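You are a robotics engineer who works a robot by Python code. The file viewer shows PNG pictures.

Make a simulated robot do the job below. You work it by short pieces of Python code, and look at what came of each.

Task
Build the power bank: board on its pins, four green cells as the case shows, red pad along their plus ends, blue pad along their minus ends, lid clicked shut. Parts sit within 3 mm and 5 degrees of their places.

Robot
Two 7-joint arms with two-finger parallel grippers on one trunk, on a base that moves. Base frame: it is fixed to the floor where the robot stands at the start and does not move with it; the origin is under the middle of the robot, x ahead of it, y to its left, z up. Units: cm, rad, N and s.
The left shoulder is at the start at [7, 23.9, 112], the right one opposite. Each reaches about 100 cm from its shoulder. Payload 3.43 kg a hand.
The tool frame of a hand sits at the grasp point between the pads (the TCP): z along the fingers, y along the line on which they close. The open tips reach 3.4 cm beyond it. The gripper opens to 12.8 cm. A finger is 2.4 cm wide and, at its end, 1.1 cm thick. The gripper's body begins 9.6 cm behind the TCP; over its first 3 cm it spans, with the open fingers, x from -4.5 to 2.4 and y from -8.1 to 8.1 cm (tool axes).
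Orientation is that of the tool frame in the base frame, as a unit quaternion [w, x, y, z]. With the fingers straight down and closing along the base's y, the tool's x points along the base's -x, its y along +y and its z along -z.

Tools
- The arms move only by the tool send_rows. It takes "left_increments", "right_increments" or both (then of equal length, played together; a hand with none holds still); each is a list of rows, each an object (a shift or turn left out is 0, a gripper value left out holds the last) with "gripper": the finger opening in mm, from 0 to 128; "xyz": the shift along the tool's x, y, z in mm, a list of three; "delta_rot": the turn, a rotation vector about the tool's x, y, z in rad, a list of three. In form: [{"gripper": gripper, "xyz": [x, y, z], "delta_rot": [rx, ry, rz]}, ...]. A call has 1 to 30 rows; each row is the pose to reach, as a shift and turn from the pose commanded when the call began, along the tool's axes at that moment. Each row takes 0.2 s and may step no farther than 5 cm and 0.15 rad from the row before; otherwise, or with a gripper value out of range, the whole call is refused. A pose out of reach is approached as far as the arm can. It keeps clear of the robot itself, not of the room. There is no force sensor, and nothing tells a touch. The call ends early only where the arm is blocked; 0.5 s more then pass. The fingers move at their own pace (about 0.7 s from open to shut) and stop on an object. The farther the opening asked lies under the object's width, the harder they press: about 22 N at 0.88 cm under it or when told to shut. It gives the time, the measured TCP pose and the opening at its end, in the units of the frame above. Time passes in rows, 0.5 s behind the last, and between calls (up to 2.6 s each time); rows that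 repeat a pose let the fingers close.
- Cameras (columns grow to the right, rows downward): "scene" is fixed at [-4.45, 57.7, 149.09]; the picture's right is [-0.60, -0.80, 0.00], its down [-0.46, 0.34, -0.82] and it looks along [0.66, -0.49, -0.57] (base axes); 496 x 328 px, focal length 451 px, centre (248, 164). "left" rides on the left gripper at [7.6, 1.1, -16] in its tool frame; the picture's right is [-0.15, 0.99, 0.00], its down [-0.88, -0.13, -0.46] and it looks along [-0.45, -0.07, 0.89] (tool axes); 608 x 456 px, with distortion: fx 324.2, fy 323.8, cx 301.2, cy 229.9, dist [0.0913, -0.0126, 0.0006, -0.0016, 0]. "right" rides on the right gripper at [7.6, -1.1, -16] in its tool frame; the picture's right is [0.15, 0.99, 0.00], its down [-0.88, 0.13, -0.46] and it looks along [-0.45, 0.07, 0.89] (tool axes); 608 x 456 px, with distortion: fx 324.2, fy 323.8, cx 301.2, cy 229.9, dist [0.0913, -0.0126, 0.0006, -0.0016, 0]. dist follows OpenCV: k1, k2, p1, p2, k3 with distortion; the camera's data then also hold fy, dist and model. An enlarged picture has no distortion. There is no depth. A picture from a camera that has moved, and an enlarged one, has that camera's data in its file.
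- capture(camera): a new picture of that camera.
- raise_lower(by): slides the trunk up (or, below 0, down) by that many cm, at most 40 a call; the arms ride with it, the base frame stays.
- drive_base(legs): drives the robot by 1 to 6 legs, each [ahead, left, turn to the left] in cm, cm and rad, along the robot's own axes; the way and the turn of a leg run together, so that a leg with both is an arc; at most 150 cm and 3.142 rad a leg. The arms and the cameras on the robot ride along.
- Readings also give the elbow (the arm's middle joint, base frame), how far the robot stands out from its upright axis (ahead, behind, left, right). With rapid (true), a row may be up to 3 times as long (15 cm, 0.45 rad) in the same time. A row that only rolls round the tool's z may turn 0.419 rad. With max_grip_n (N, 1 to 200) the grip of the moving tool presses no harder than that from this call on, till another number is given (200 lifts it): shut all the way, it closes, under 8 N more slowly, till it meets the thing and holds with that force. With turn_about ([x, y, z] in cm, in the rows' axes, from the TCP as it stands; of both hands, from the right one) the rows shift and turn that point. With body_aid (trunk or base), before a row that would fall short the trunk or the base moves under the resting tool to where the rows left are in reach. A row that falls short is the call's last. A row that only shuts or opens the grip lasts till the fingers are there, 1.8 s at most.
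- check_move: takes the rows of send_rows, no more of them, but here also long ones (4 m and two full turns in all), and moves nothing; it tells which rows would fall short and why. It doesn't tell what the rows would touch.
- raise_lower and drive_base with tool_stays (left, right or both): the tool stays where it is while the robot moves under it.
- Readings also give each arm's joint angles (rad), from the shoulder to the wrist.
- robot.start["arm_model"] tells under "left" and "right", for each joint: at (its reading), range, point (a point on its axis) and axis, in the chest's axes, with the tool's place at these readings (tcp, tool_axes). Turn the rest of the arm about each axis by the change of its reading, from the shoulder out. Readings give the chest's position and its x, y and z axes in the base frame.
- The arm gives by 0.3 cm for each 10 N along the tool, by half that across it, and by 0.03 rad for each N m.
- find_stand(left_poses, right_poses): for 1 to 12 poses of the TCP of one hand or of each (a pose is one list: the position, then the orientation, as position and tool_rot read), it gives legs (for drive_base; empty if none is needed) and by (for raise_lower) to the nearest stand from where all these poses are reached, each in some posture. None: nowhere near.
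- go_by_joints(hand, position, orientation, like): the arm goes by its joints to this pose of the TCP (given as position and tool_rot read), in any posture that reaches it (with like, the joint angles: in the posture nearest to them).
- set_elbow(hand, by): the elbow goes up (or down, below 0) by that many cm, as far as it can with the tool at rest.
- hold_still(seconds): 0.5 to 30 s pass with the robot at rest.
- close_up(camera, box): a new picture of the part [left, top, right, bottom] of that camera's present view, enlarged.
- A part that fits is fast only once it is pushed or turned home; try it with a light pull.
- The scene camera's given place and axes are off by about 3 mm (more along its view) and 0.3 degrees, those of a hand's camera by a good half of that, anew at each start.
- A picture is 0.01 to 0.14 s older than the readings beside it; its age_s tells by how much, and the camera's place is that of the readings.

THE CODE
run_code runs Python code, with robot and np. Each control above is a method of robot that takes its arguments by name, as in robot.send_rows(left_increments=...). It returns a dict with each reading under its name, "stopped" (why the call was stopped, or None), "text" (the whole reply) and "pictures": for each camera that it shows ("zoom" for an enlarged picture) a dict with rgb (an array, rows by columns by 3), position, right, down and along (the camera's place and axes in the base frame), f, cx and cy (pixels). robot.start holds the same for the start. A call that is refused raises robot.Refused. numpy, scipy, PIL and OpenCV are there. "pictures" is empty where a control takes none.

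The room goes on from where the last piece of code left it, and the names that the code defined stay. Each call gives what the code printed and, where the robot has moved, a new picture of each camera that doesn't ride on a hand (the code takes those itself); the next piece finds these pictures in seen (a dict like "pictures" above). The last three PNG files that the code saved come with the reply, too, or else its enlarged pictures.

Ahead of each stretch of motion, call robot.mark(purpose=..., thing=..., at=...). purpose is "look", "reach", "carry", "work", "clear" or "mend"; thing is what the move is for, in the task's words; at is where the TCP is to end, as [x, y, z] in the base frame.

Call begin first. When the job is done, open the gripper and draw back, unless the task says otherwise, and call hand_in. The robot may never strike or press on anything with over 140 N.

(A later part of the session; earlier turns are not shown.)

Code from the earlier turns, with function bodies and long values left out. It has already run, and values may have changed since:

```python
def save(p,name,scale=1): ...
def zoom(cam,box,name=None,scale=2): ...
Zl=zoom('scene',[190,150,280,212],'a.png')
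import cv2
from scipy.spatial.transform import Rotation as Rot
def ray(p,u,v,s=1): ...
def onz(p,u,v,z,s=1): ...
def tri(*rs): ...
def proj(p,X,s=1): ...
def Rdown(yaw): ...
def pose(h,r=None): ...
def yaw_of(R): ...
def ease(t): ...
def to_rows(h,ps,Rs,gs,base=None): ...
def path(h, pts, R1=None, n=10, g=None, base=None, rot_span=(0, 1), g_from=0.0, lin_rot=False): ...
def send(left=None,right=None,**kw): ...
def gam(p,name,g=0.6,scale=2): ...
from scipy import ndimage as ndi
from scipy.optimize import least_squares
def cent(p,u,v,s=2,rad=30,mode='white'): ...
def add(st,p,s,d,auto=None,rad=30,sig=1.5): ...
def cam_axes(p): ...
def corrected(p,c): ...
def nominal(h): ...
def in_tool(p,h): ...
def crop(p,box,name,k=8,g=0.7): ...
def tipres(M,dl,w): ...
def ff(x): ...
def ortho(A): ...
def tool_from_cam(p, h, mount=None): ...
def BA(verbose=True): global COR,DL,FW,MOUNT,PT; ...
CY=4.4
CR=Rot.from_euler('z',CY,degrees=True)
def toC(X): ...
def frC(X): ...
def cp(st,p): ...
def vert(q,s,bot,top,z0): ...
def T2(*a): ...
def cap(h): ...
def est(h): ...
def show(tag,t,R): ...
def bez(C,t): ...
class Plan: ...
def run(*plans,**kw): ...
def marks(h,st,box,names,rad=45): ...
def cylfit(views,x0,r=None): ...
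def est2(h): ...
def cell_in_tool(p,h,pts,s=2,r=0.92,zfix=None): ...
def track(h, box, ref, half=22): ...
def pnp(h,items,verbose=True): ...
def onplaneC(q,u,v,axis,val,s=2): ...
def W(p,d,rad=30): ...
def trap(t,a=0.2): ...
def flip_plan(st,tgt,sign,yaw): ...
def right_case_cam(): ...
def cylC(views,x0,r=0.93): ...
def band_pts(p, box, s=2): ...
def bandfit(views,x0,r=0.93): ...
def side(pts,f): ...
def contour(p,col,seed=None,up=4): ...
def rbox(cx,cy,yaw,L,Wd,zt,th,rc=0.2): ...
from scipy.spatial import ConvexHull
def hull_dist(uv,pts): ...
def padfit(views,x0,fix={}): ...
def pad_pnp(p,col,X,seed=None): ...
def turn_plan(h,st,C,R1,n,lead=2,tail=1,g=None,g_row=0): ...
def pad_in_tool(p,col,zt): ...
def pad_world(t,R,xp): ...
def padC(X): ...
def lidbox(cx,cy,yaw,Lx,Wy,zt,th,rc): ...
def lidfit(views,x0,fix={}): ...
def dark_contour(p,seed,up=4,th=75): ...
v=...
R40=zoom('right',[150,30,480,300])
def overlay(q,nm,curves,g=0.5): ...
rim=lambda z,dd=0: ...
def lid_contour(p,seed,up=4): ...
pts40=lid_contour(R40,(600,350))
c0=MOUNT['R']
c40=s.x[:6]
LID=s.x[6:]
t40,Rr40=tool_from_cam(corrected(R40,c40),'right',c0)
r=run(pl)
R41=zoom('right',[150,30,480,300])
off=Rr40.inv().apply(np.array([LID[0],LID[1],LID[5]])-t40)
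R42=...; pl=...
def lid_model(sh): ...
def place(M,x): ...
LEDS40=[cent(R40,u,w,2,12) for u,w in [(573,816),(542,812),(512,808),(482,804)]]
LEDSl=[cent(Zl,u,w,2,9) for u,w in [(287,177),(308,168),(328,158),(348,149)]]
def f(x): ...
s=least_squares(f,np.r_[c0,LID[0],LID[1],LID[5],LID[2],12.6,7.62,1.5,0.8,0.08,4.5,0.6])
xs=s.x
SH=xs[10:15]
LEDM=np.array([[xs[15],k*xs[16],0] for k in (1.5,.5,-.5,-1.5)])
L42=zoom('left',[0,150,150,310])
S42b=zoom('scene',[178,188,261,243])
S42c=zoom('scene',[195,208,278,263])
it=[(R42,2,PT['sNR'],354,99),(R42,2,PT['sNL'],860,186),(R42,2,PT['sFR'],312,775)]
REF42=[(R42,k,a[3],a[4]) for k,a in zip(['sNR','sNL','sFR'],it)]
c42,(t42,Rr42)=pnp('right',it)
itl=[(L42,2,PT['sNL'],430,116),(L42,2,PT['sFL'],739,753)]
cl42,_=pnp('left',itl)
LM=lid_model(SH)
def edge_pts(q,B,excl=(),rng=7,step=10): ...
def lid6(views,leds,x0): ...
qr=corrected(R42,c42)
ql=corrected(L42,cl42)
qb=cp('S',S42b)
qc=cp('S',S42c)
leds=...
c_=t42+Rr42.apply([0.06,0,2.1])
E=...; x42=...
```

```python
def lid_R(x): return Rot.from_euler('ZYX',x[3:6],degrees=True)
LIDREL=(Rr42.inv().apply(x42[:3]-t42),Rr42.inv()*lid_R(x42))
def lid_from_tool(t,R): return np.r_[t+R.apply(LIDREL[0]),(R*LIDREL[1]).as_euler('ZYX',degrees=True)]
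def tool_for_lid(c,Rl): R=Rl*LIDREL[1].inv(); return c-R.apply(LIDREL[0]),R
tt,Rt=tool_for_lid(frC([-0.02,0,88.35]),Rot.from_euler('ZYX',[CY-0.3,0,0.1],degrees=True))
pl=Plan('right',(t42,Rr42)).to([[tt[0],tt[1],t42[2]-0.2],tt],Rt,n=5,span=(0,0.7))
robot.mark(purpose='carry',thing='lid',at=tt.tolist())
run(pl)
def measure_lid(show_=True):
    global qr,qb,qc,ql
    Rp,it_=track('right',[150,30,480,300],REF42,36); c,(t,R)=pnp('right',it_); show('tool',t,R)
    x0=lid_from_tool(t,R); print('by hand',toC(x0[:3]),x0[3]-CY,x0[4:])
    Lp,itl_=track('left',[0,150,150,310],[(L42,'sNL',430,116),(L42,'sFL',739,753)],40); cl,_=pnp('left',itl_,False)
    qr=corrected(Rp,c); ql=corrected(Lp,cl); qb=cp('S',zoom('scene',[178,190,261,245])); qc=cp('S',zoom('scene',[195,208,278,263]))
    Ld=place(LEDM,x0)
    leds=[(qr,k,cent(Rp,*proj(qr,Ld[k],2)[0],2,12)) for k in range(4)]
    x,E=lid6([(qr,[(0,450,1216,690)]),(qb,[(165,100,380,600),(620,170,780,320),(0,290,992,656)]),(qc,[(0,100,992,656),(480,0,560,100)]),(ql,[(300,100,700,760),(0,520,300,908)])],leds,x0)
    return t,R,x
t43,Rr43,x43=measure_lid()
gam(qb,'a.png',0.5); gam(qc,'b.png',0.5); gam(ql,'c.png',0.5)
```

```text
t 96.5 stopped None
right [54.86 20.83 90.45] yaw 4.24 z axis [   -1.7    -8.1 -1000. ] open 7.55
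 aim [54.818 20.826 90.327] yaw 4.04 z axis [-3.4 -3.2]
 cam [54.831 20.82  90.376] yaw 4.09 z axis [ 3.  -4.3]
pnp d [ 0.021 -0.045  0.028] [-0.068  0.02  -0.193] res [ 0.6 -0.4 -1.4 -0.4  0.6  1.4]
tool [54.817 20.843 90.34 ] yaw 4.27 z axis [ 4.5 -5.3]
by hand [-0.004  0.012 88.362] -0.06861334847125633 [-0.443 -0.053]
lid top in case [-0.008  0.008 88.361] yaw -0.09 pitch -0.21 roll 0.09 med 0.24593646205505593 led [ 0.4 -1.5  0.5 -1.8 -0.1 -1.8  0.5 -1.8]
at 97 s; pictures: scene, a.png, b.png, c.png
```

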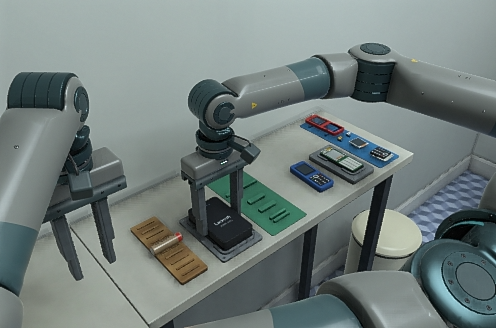

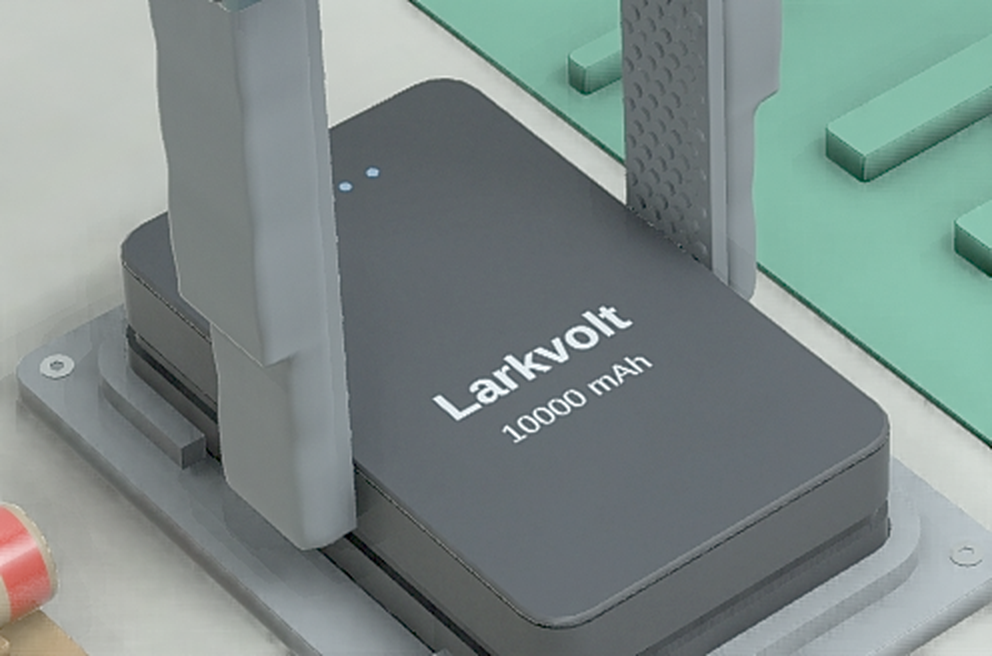

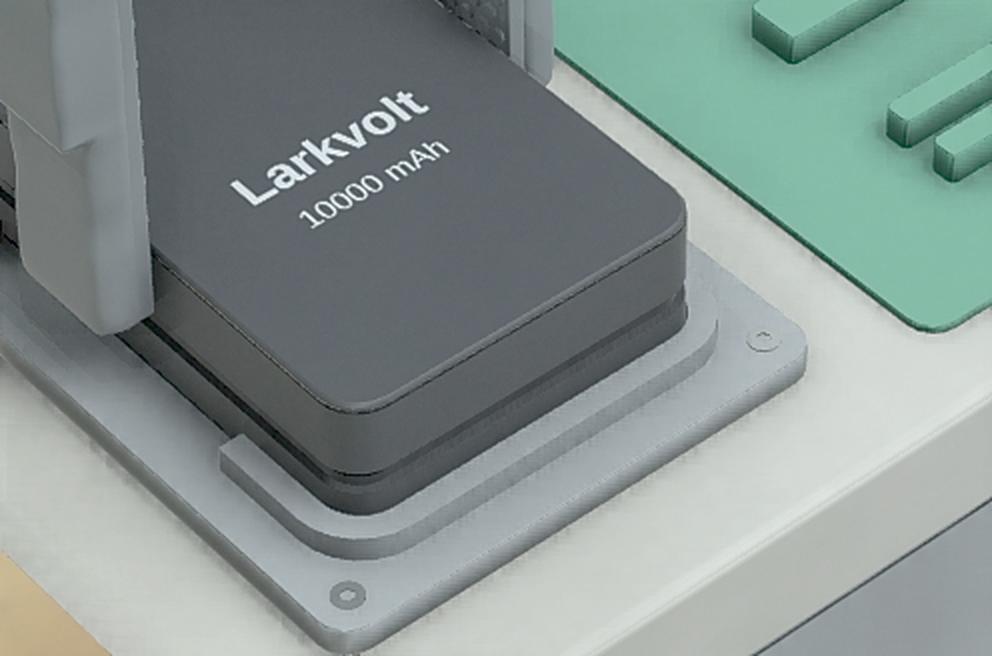

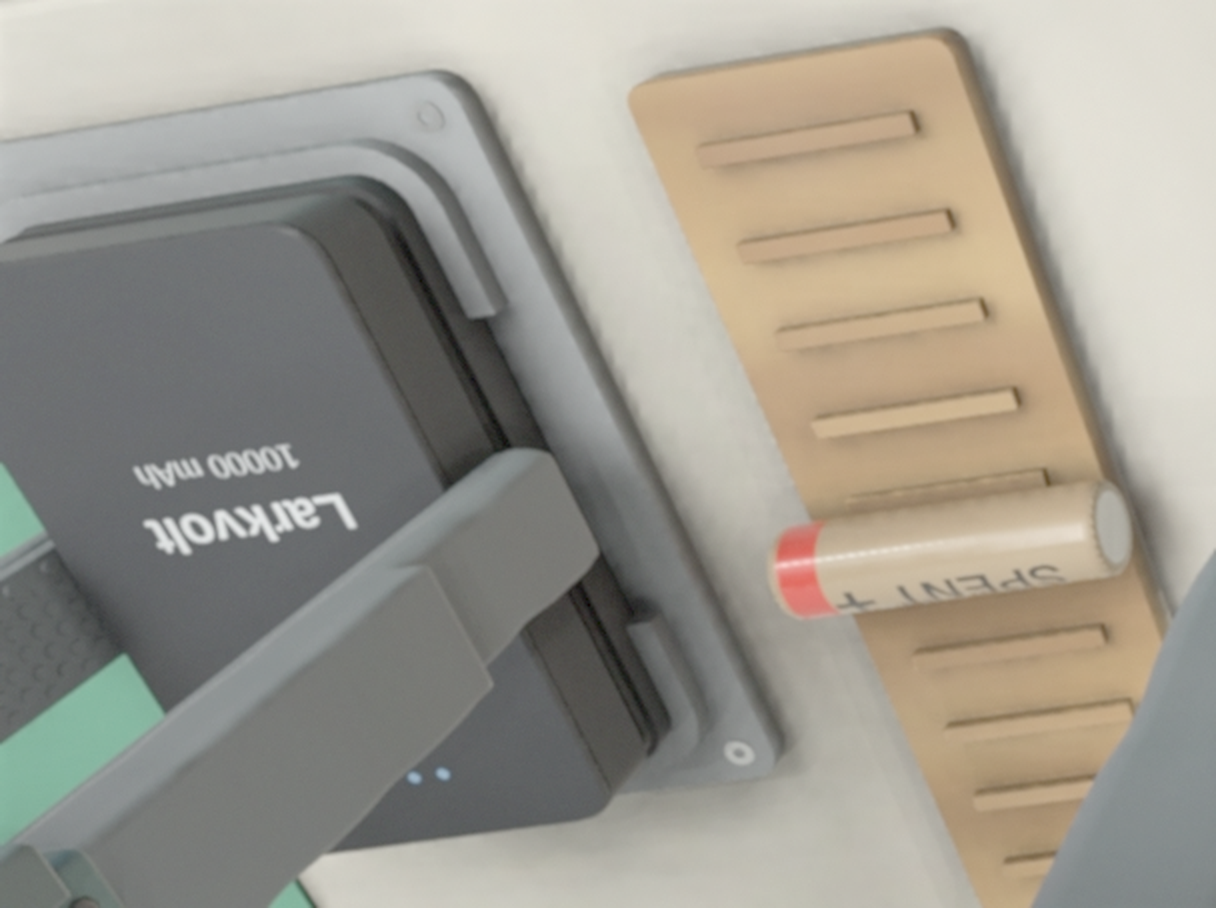

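```python
low=t43+CR.apply([-0.01,-0.005,-1.35])
pl=Plan('right',(t43,Rr43)).to(low,n=6)
robot.mark(purpose='work',thing='lid',at=(t43+[0,0,-0.45]).tolist())
run(pl)
t44,Rr44,x44=measure_lid()
gam(qb,'a.png',0.5); gam(qc,'b.png',0.5); gam(ql,'c.png',0.5)
```

```text
t 98.0 stopped None
right [54.63 20.89 89.98] yaw 4.24 z axis [    0.2    -6.  -1000. ] open 7.56
 aim [54.808 20.838 88.99 ] yaw 4.27 z axis [ 4.5 -5.3]
 cam [54.805 20.839 89.85 ] yaw 4.10 z axis [ 3.4 -3.2]
pnp d [-0.007  0.017 -0.223] [-0.195 -0.039 -0.104] res [ 5.9 -0.  -1.6 -1.4 -0.5 20.7]
tool [54.784 20.81  90.076] yaw 4.18 z axis [ 7.3 -3.5]
by hand [-0.034 -0.016 88.098] -0.16158571498867147 [-0.615  0.038]
Traceback (most recent call last):
  File "code68", line 18, in measure_lid
    x,E=lid6([(qr,[(0,450,1216,690)]),(qb,[(165,100,380,600),(620,170,780,320),(0,290,992,656)]),(qc,[(0,100,992,656),(480,0,560,100)]),(ql,[(300,100,700,760),(0,520,300,908)])],leds,x0)
        ~~~~^^^^^^^^^^^^^^^^^^^^^^^^^^^^^^^^^^^^^^^^^^^^^^^^^^^^^^^^^^^^^^^^^^^^^^^^^^^^^^^^^^^^^^^^^^^^^^^^^^^^^^^^^^^^^^^^^^^^^^^^^^^^^^^^^^^^^^^^^^^^^^^^^^^^^^^^^^^^^^^^^^^^^^^^^^^^^^
  File "code67", line 29, in lid6
    s=least_squares(f,x,loss='cauchy',f_scale=0.7,x_scale=[1,1,1,10,10,10]); x=s.x
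  File "code67", line 28, in f
    return np.concatenate([hull_dist(proj(q,B,2),p)/2 for q,p in E]+[(proj(q,Ld[k],2)[0]-uv)/0.7 for q,k,uv in leds])
                           ~~~~~~~~~^^^^^^^^^^^^^^^
  File "code53", line 21, in hull_dist
    E=ConvexHull(uv).equations; return (pts@E[:,:2].T+E[:,2]).max(1)
                                        ~~~^~~~~~~~~~
ValueError: matmul: Input operand 1 has a mismatch in its core dimension 0, with gufunc signature (n?,k),(k,m?)->(n?,m?) (size 2 is different from 0)
at 99 s; pictures: scene, 272_zoom.png, 273_zoom.png, 274_zoom.png
```

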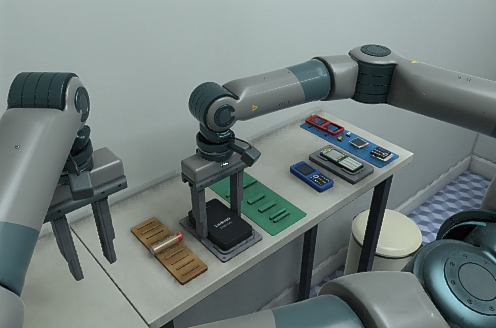

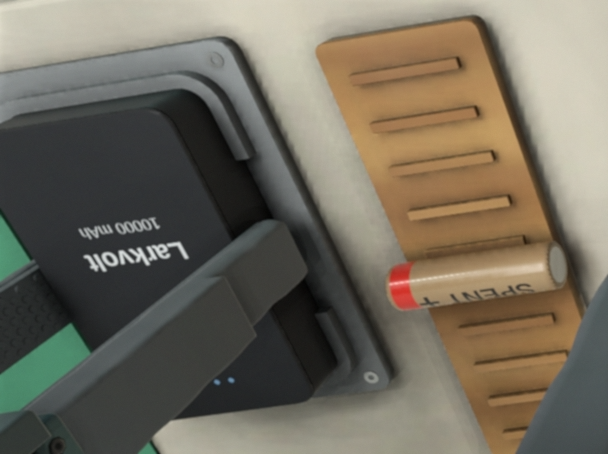

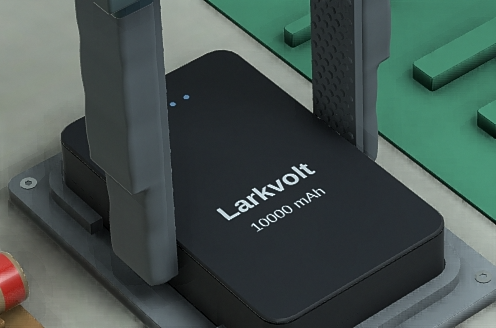

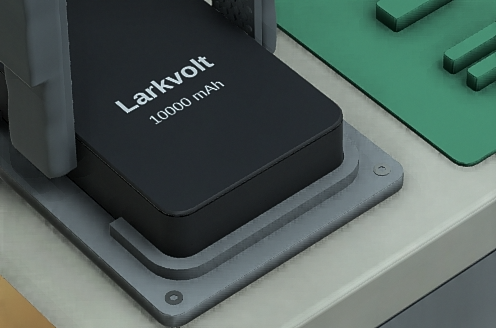

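```python
R44=zoom('right',[150,30,480,300]); gam(R44,'a.png',0.6)
gam(qc,'b.png',0.4); gam(ql,'c.png',0.4)
```

```text
at 101 s; pictures: a.png, b.png, c.png
```

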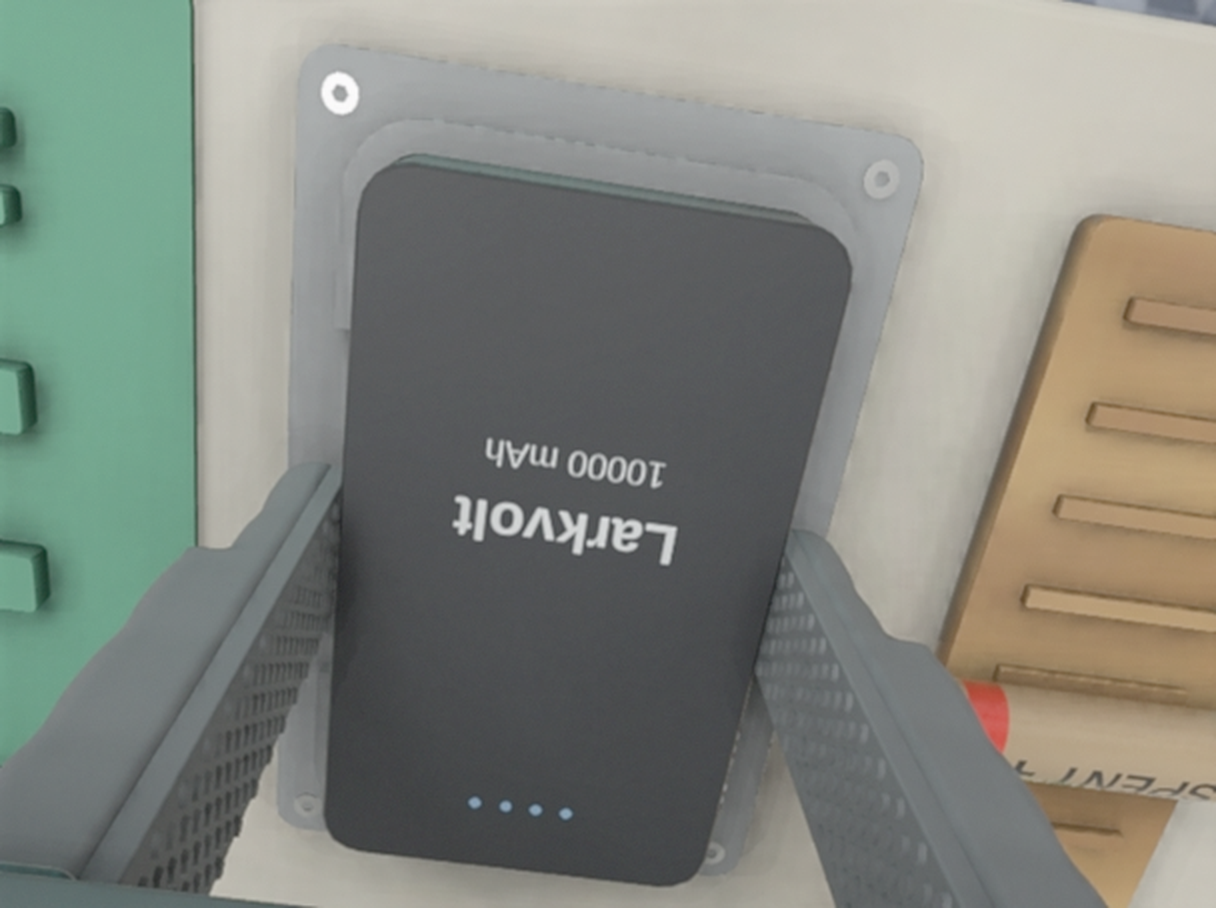

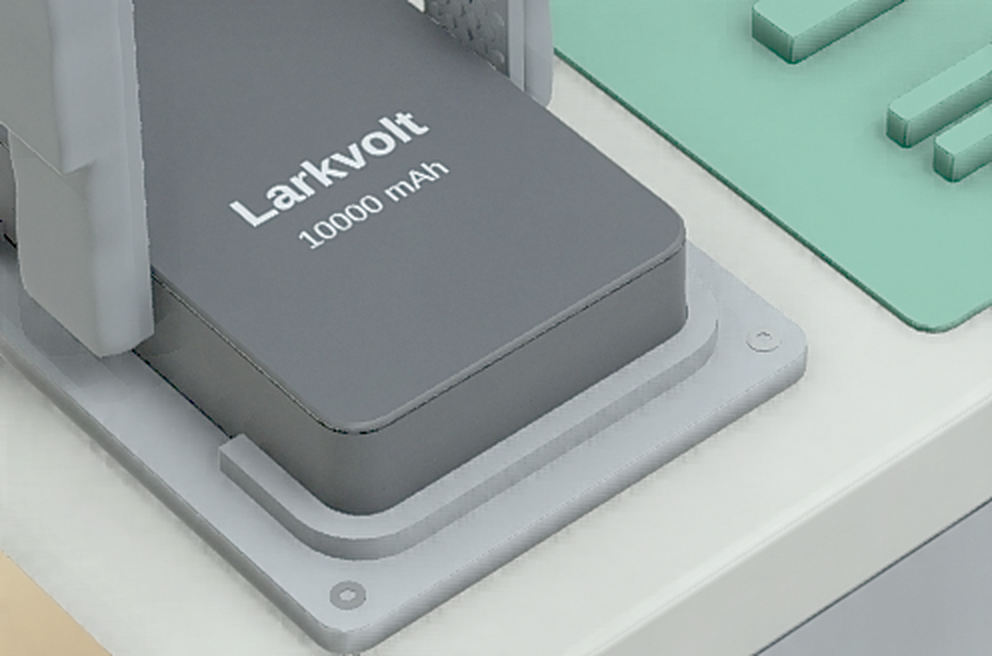

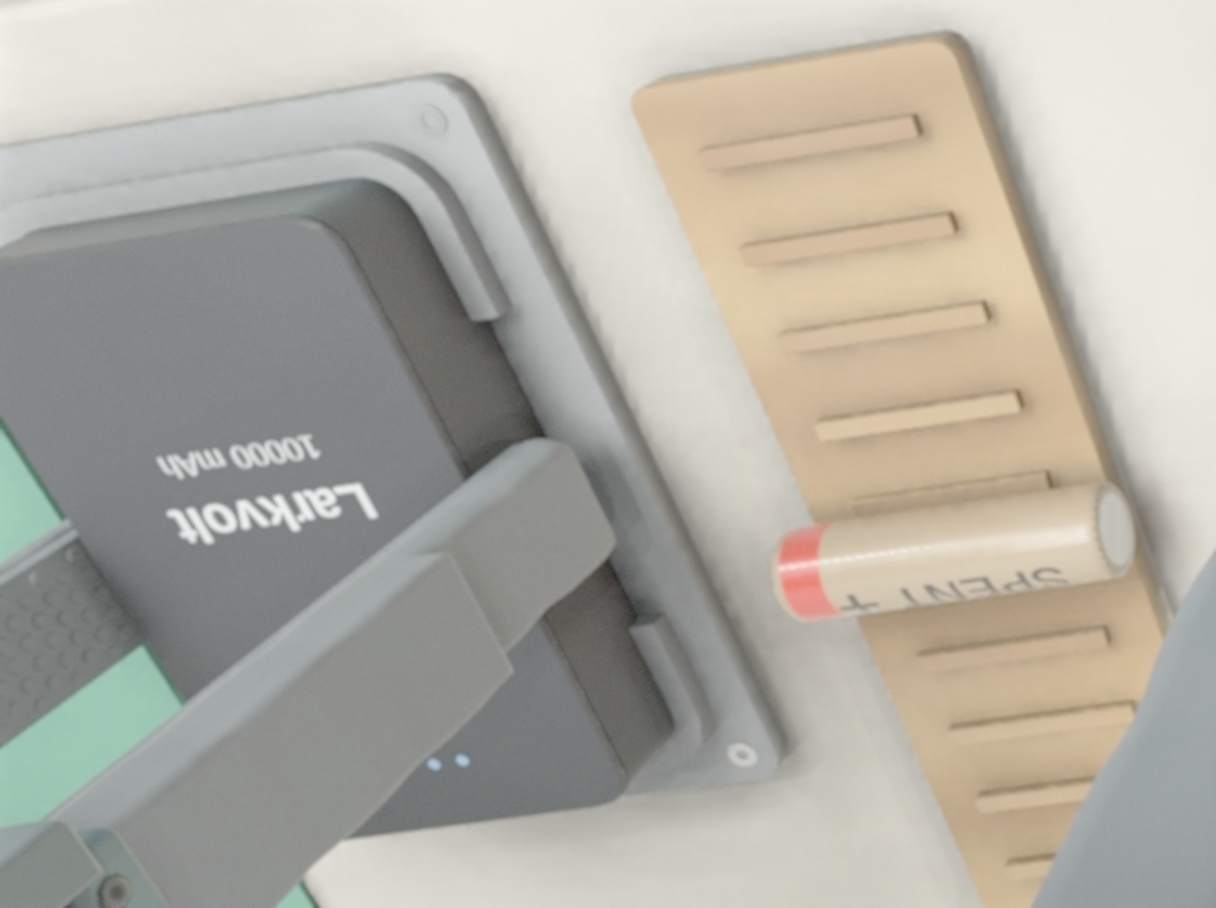

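```python
S44=qc
up=np.array([low[0],low[1],89.87+0.25])
pl=Plan('right',(low,Rr43)).to(up,n=4)
robot.mark(purpose='work',thing='lid',at=up.tolist())
run(pl)
S45=zoom('scene',[195,208,278,263]); gam(S45,'a.png',0.4)
L45=zoom('left',[0,150,150,310]); gam(L45,'b.png',0.4)
def shift(a,b,box):
    x0,y0,x1,y1=box; T=a['rgb'][y0:y1,x0:x1]; Wn=b['rgb'][y0-15:y1+15,x0-15:x1+15]
    S=cv2.resize(cv2.matchTemplate(Wn,T,cv2.TM_CCOEFF_NORMED),None,fx=10,fy=10,interpolation=cv2.INTER_CUBIC); _,m,_,l=cv2.minMaxLoc(S)
    return (np.array(l)+.5)/10-.5-15,m
print('lid text shift px (21 px per cm up)',shift(S44,S45,(112,52,228,128)))
```

```text
t 102.7 stopped None
right [54.63 20.88 90.  ] yaw 4.24 z axis [    0.2    -6.  -1000. ] open 7.55
 aim [54.808 20.838 90.12 ] yaw 4.27 z axis [ 4.5 -5.3]
 cam [54.805 20.812 89.875] yaw 4.17 z axis [ 2.8 -4.2]
lid text shift px (21 px per cm up) (array([ 0.65, -1.05]), 0.9943109750747681)
at 104 s; pictures: scene, a.png, b.png
```

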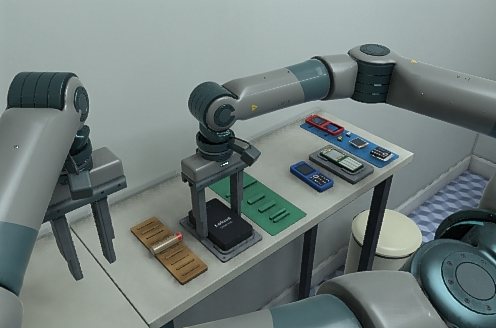

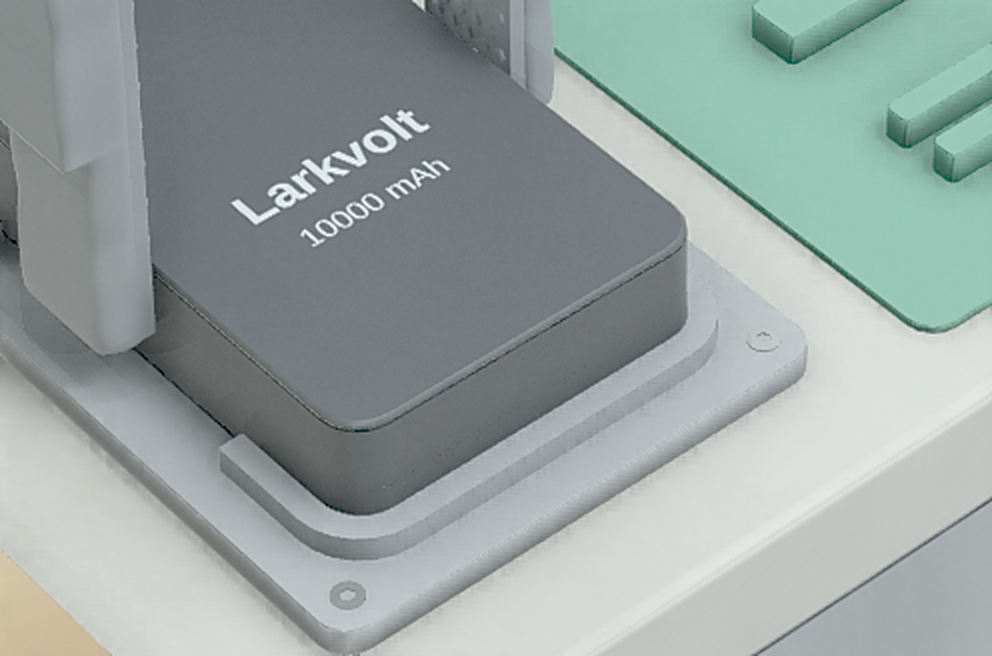

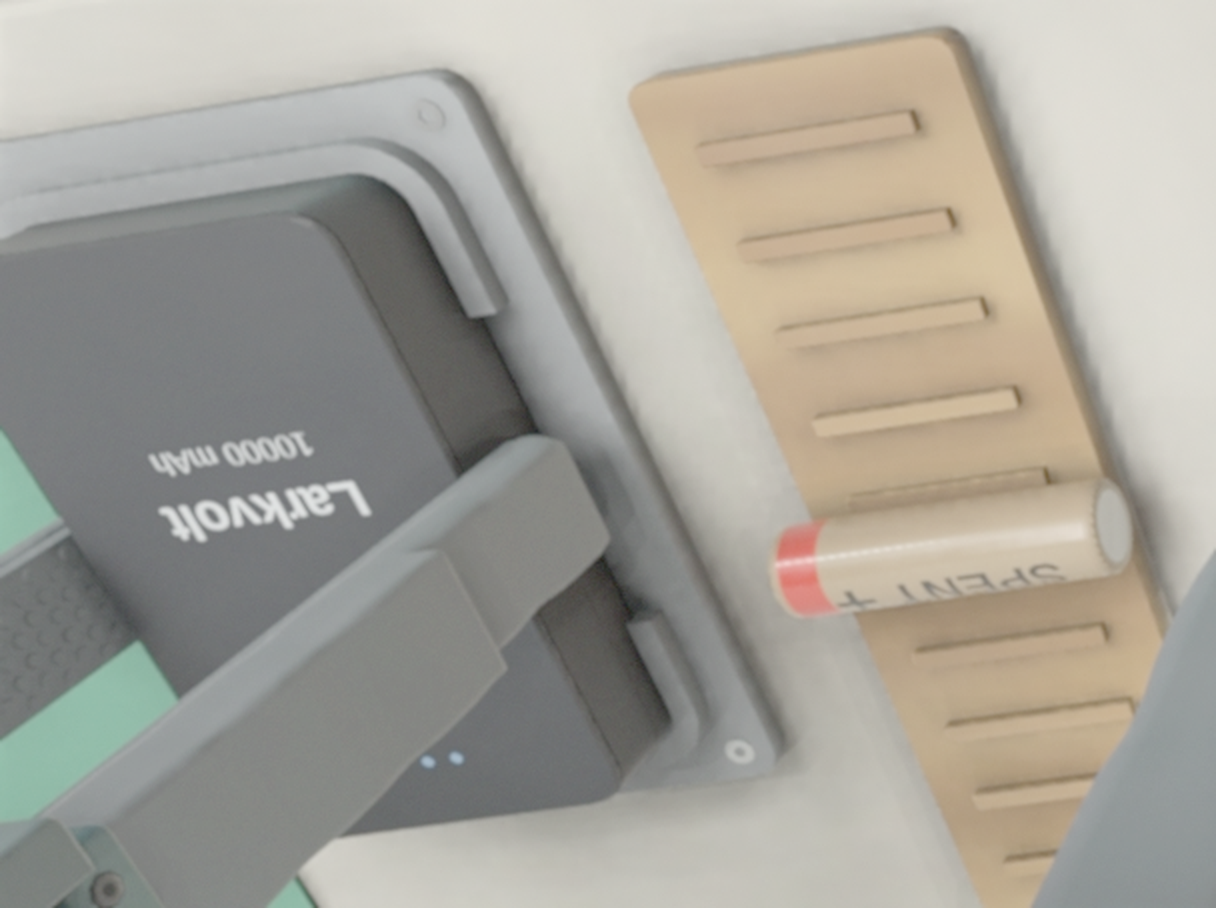

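```python
tgt=np.array([50,6,104.])
pl=Plan('right',(up,Rr43)).to(up-[0,0,0.2],n=1,g=96).grip(96,1).to([up+[0,0,10],tgt],Rdown(4),n=11)
robot.mark(purpose='clear',thing='lid',at=tgt.tolist())
run(pl)
S46=zoom('scene',[176,196,266,262]); gam(S46,'a.png',0.45)
S46w=zoom('scene',[110,100,420,305],'b.png')
S46t=zoom('scene',[195,208,278,263]); print(shift(S44,S46t,(112,52,228,128)))
R46=zoom('right',[340,170,540,340]); gam(R46,'c.png',0.45)
```

```text
t 106.7 stopped None
right [ 49.94   5.93 104.17] yaw 3.67 z axis [   -6.     -0.2 -1000. ] open 9.54
 aim [ 50.   6. 104.] yaw 4.00 z axis [0. 0.]
 cam [ 50.145   5.937 103.95 ] yaw 3.64 z axis [-1.2 -0.2]
(array([ 1.15, -0.95]), 0.9980658292770386)
at 107 s; pictures: scene, a.png, b.png, c.png
```

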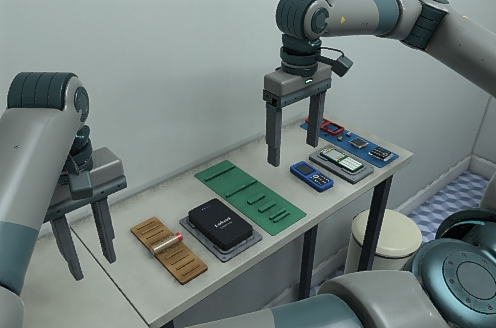

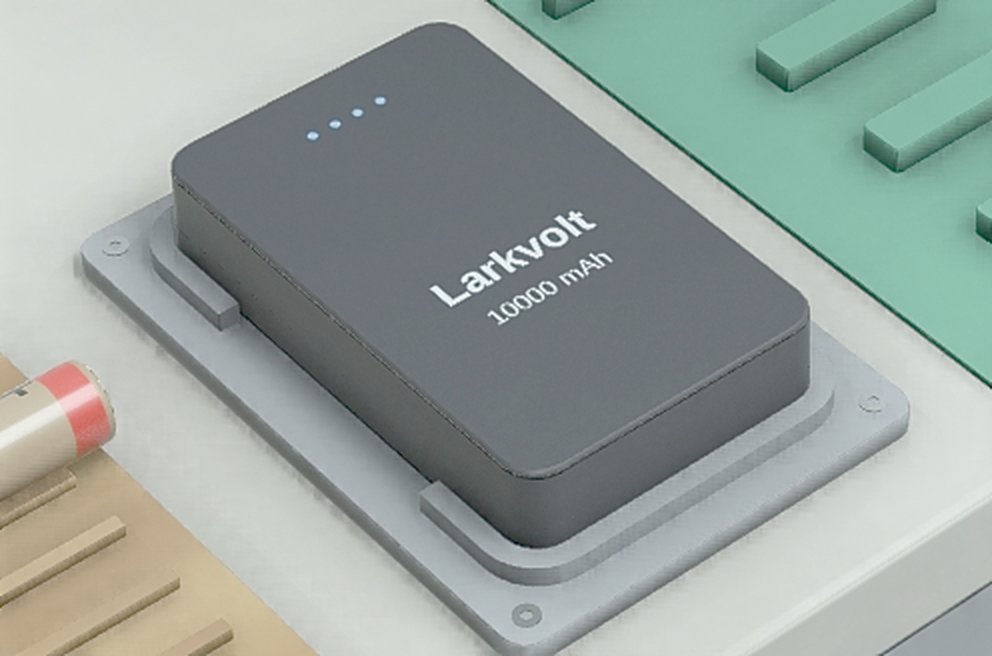

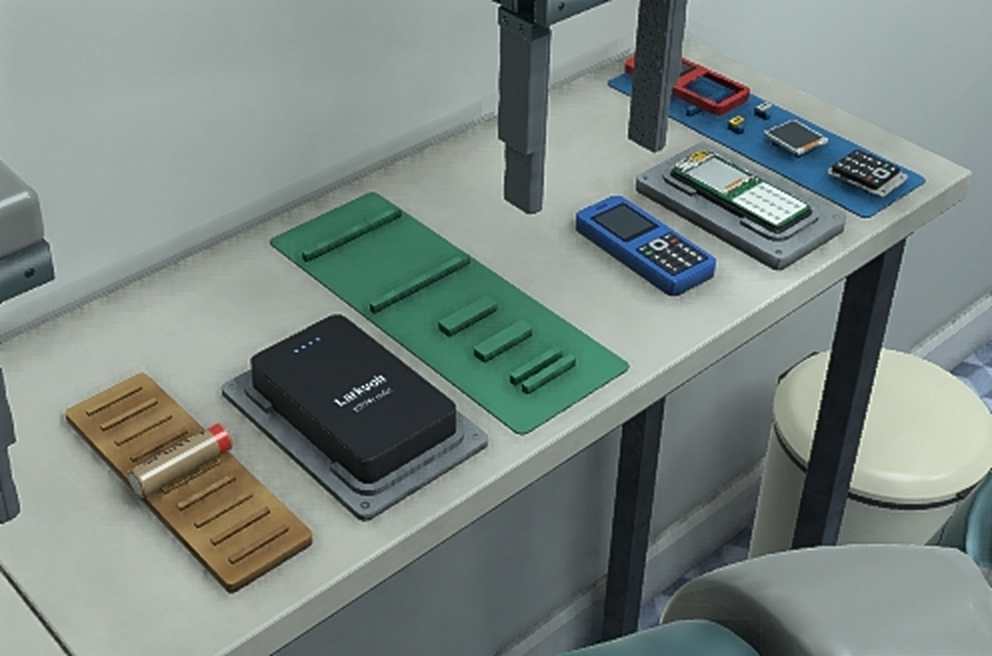

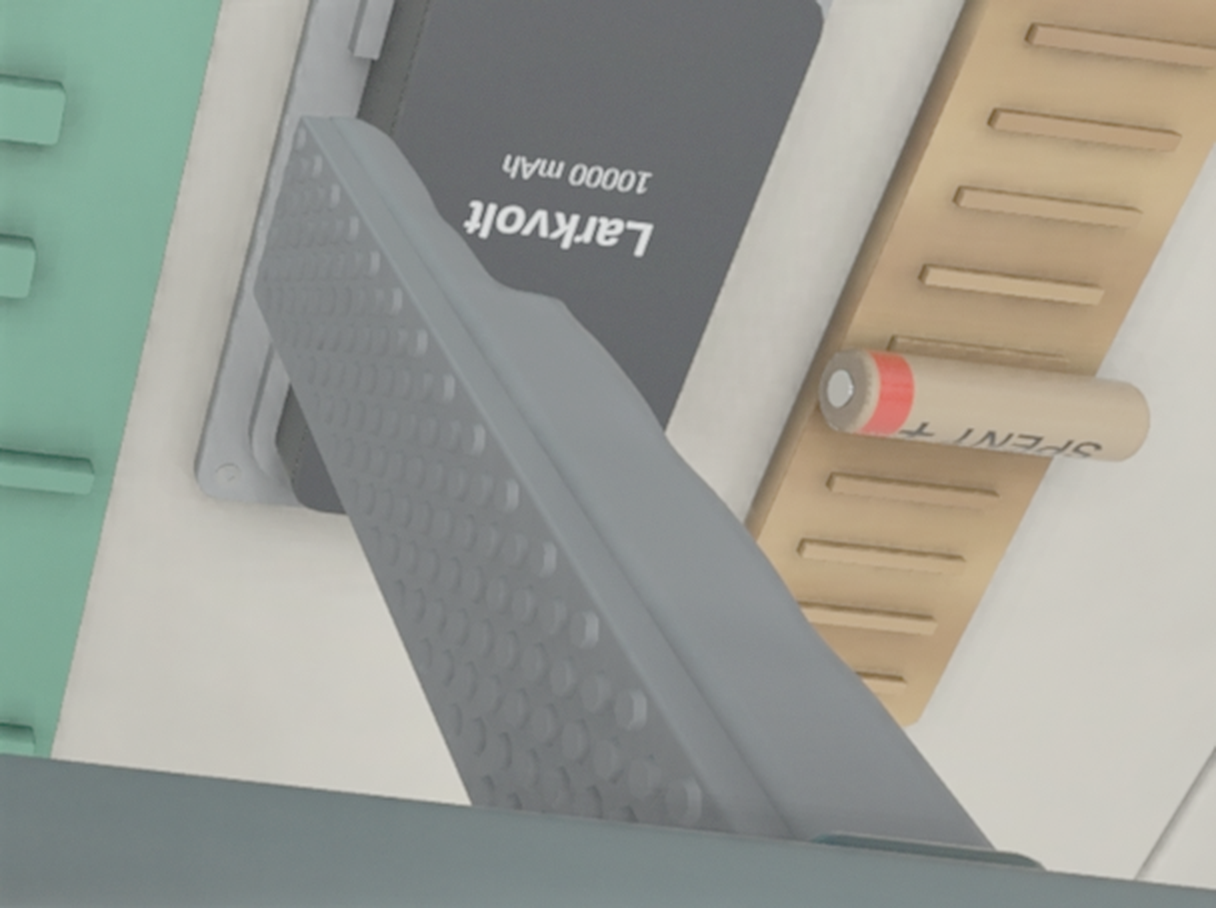

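Request:
hand_in()

```text
Handed in.
```

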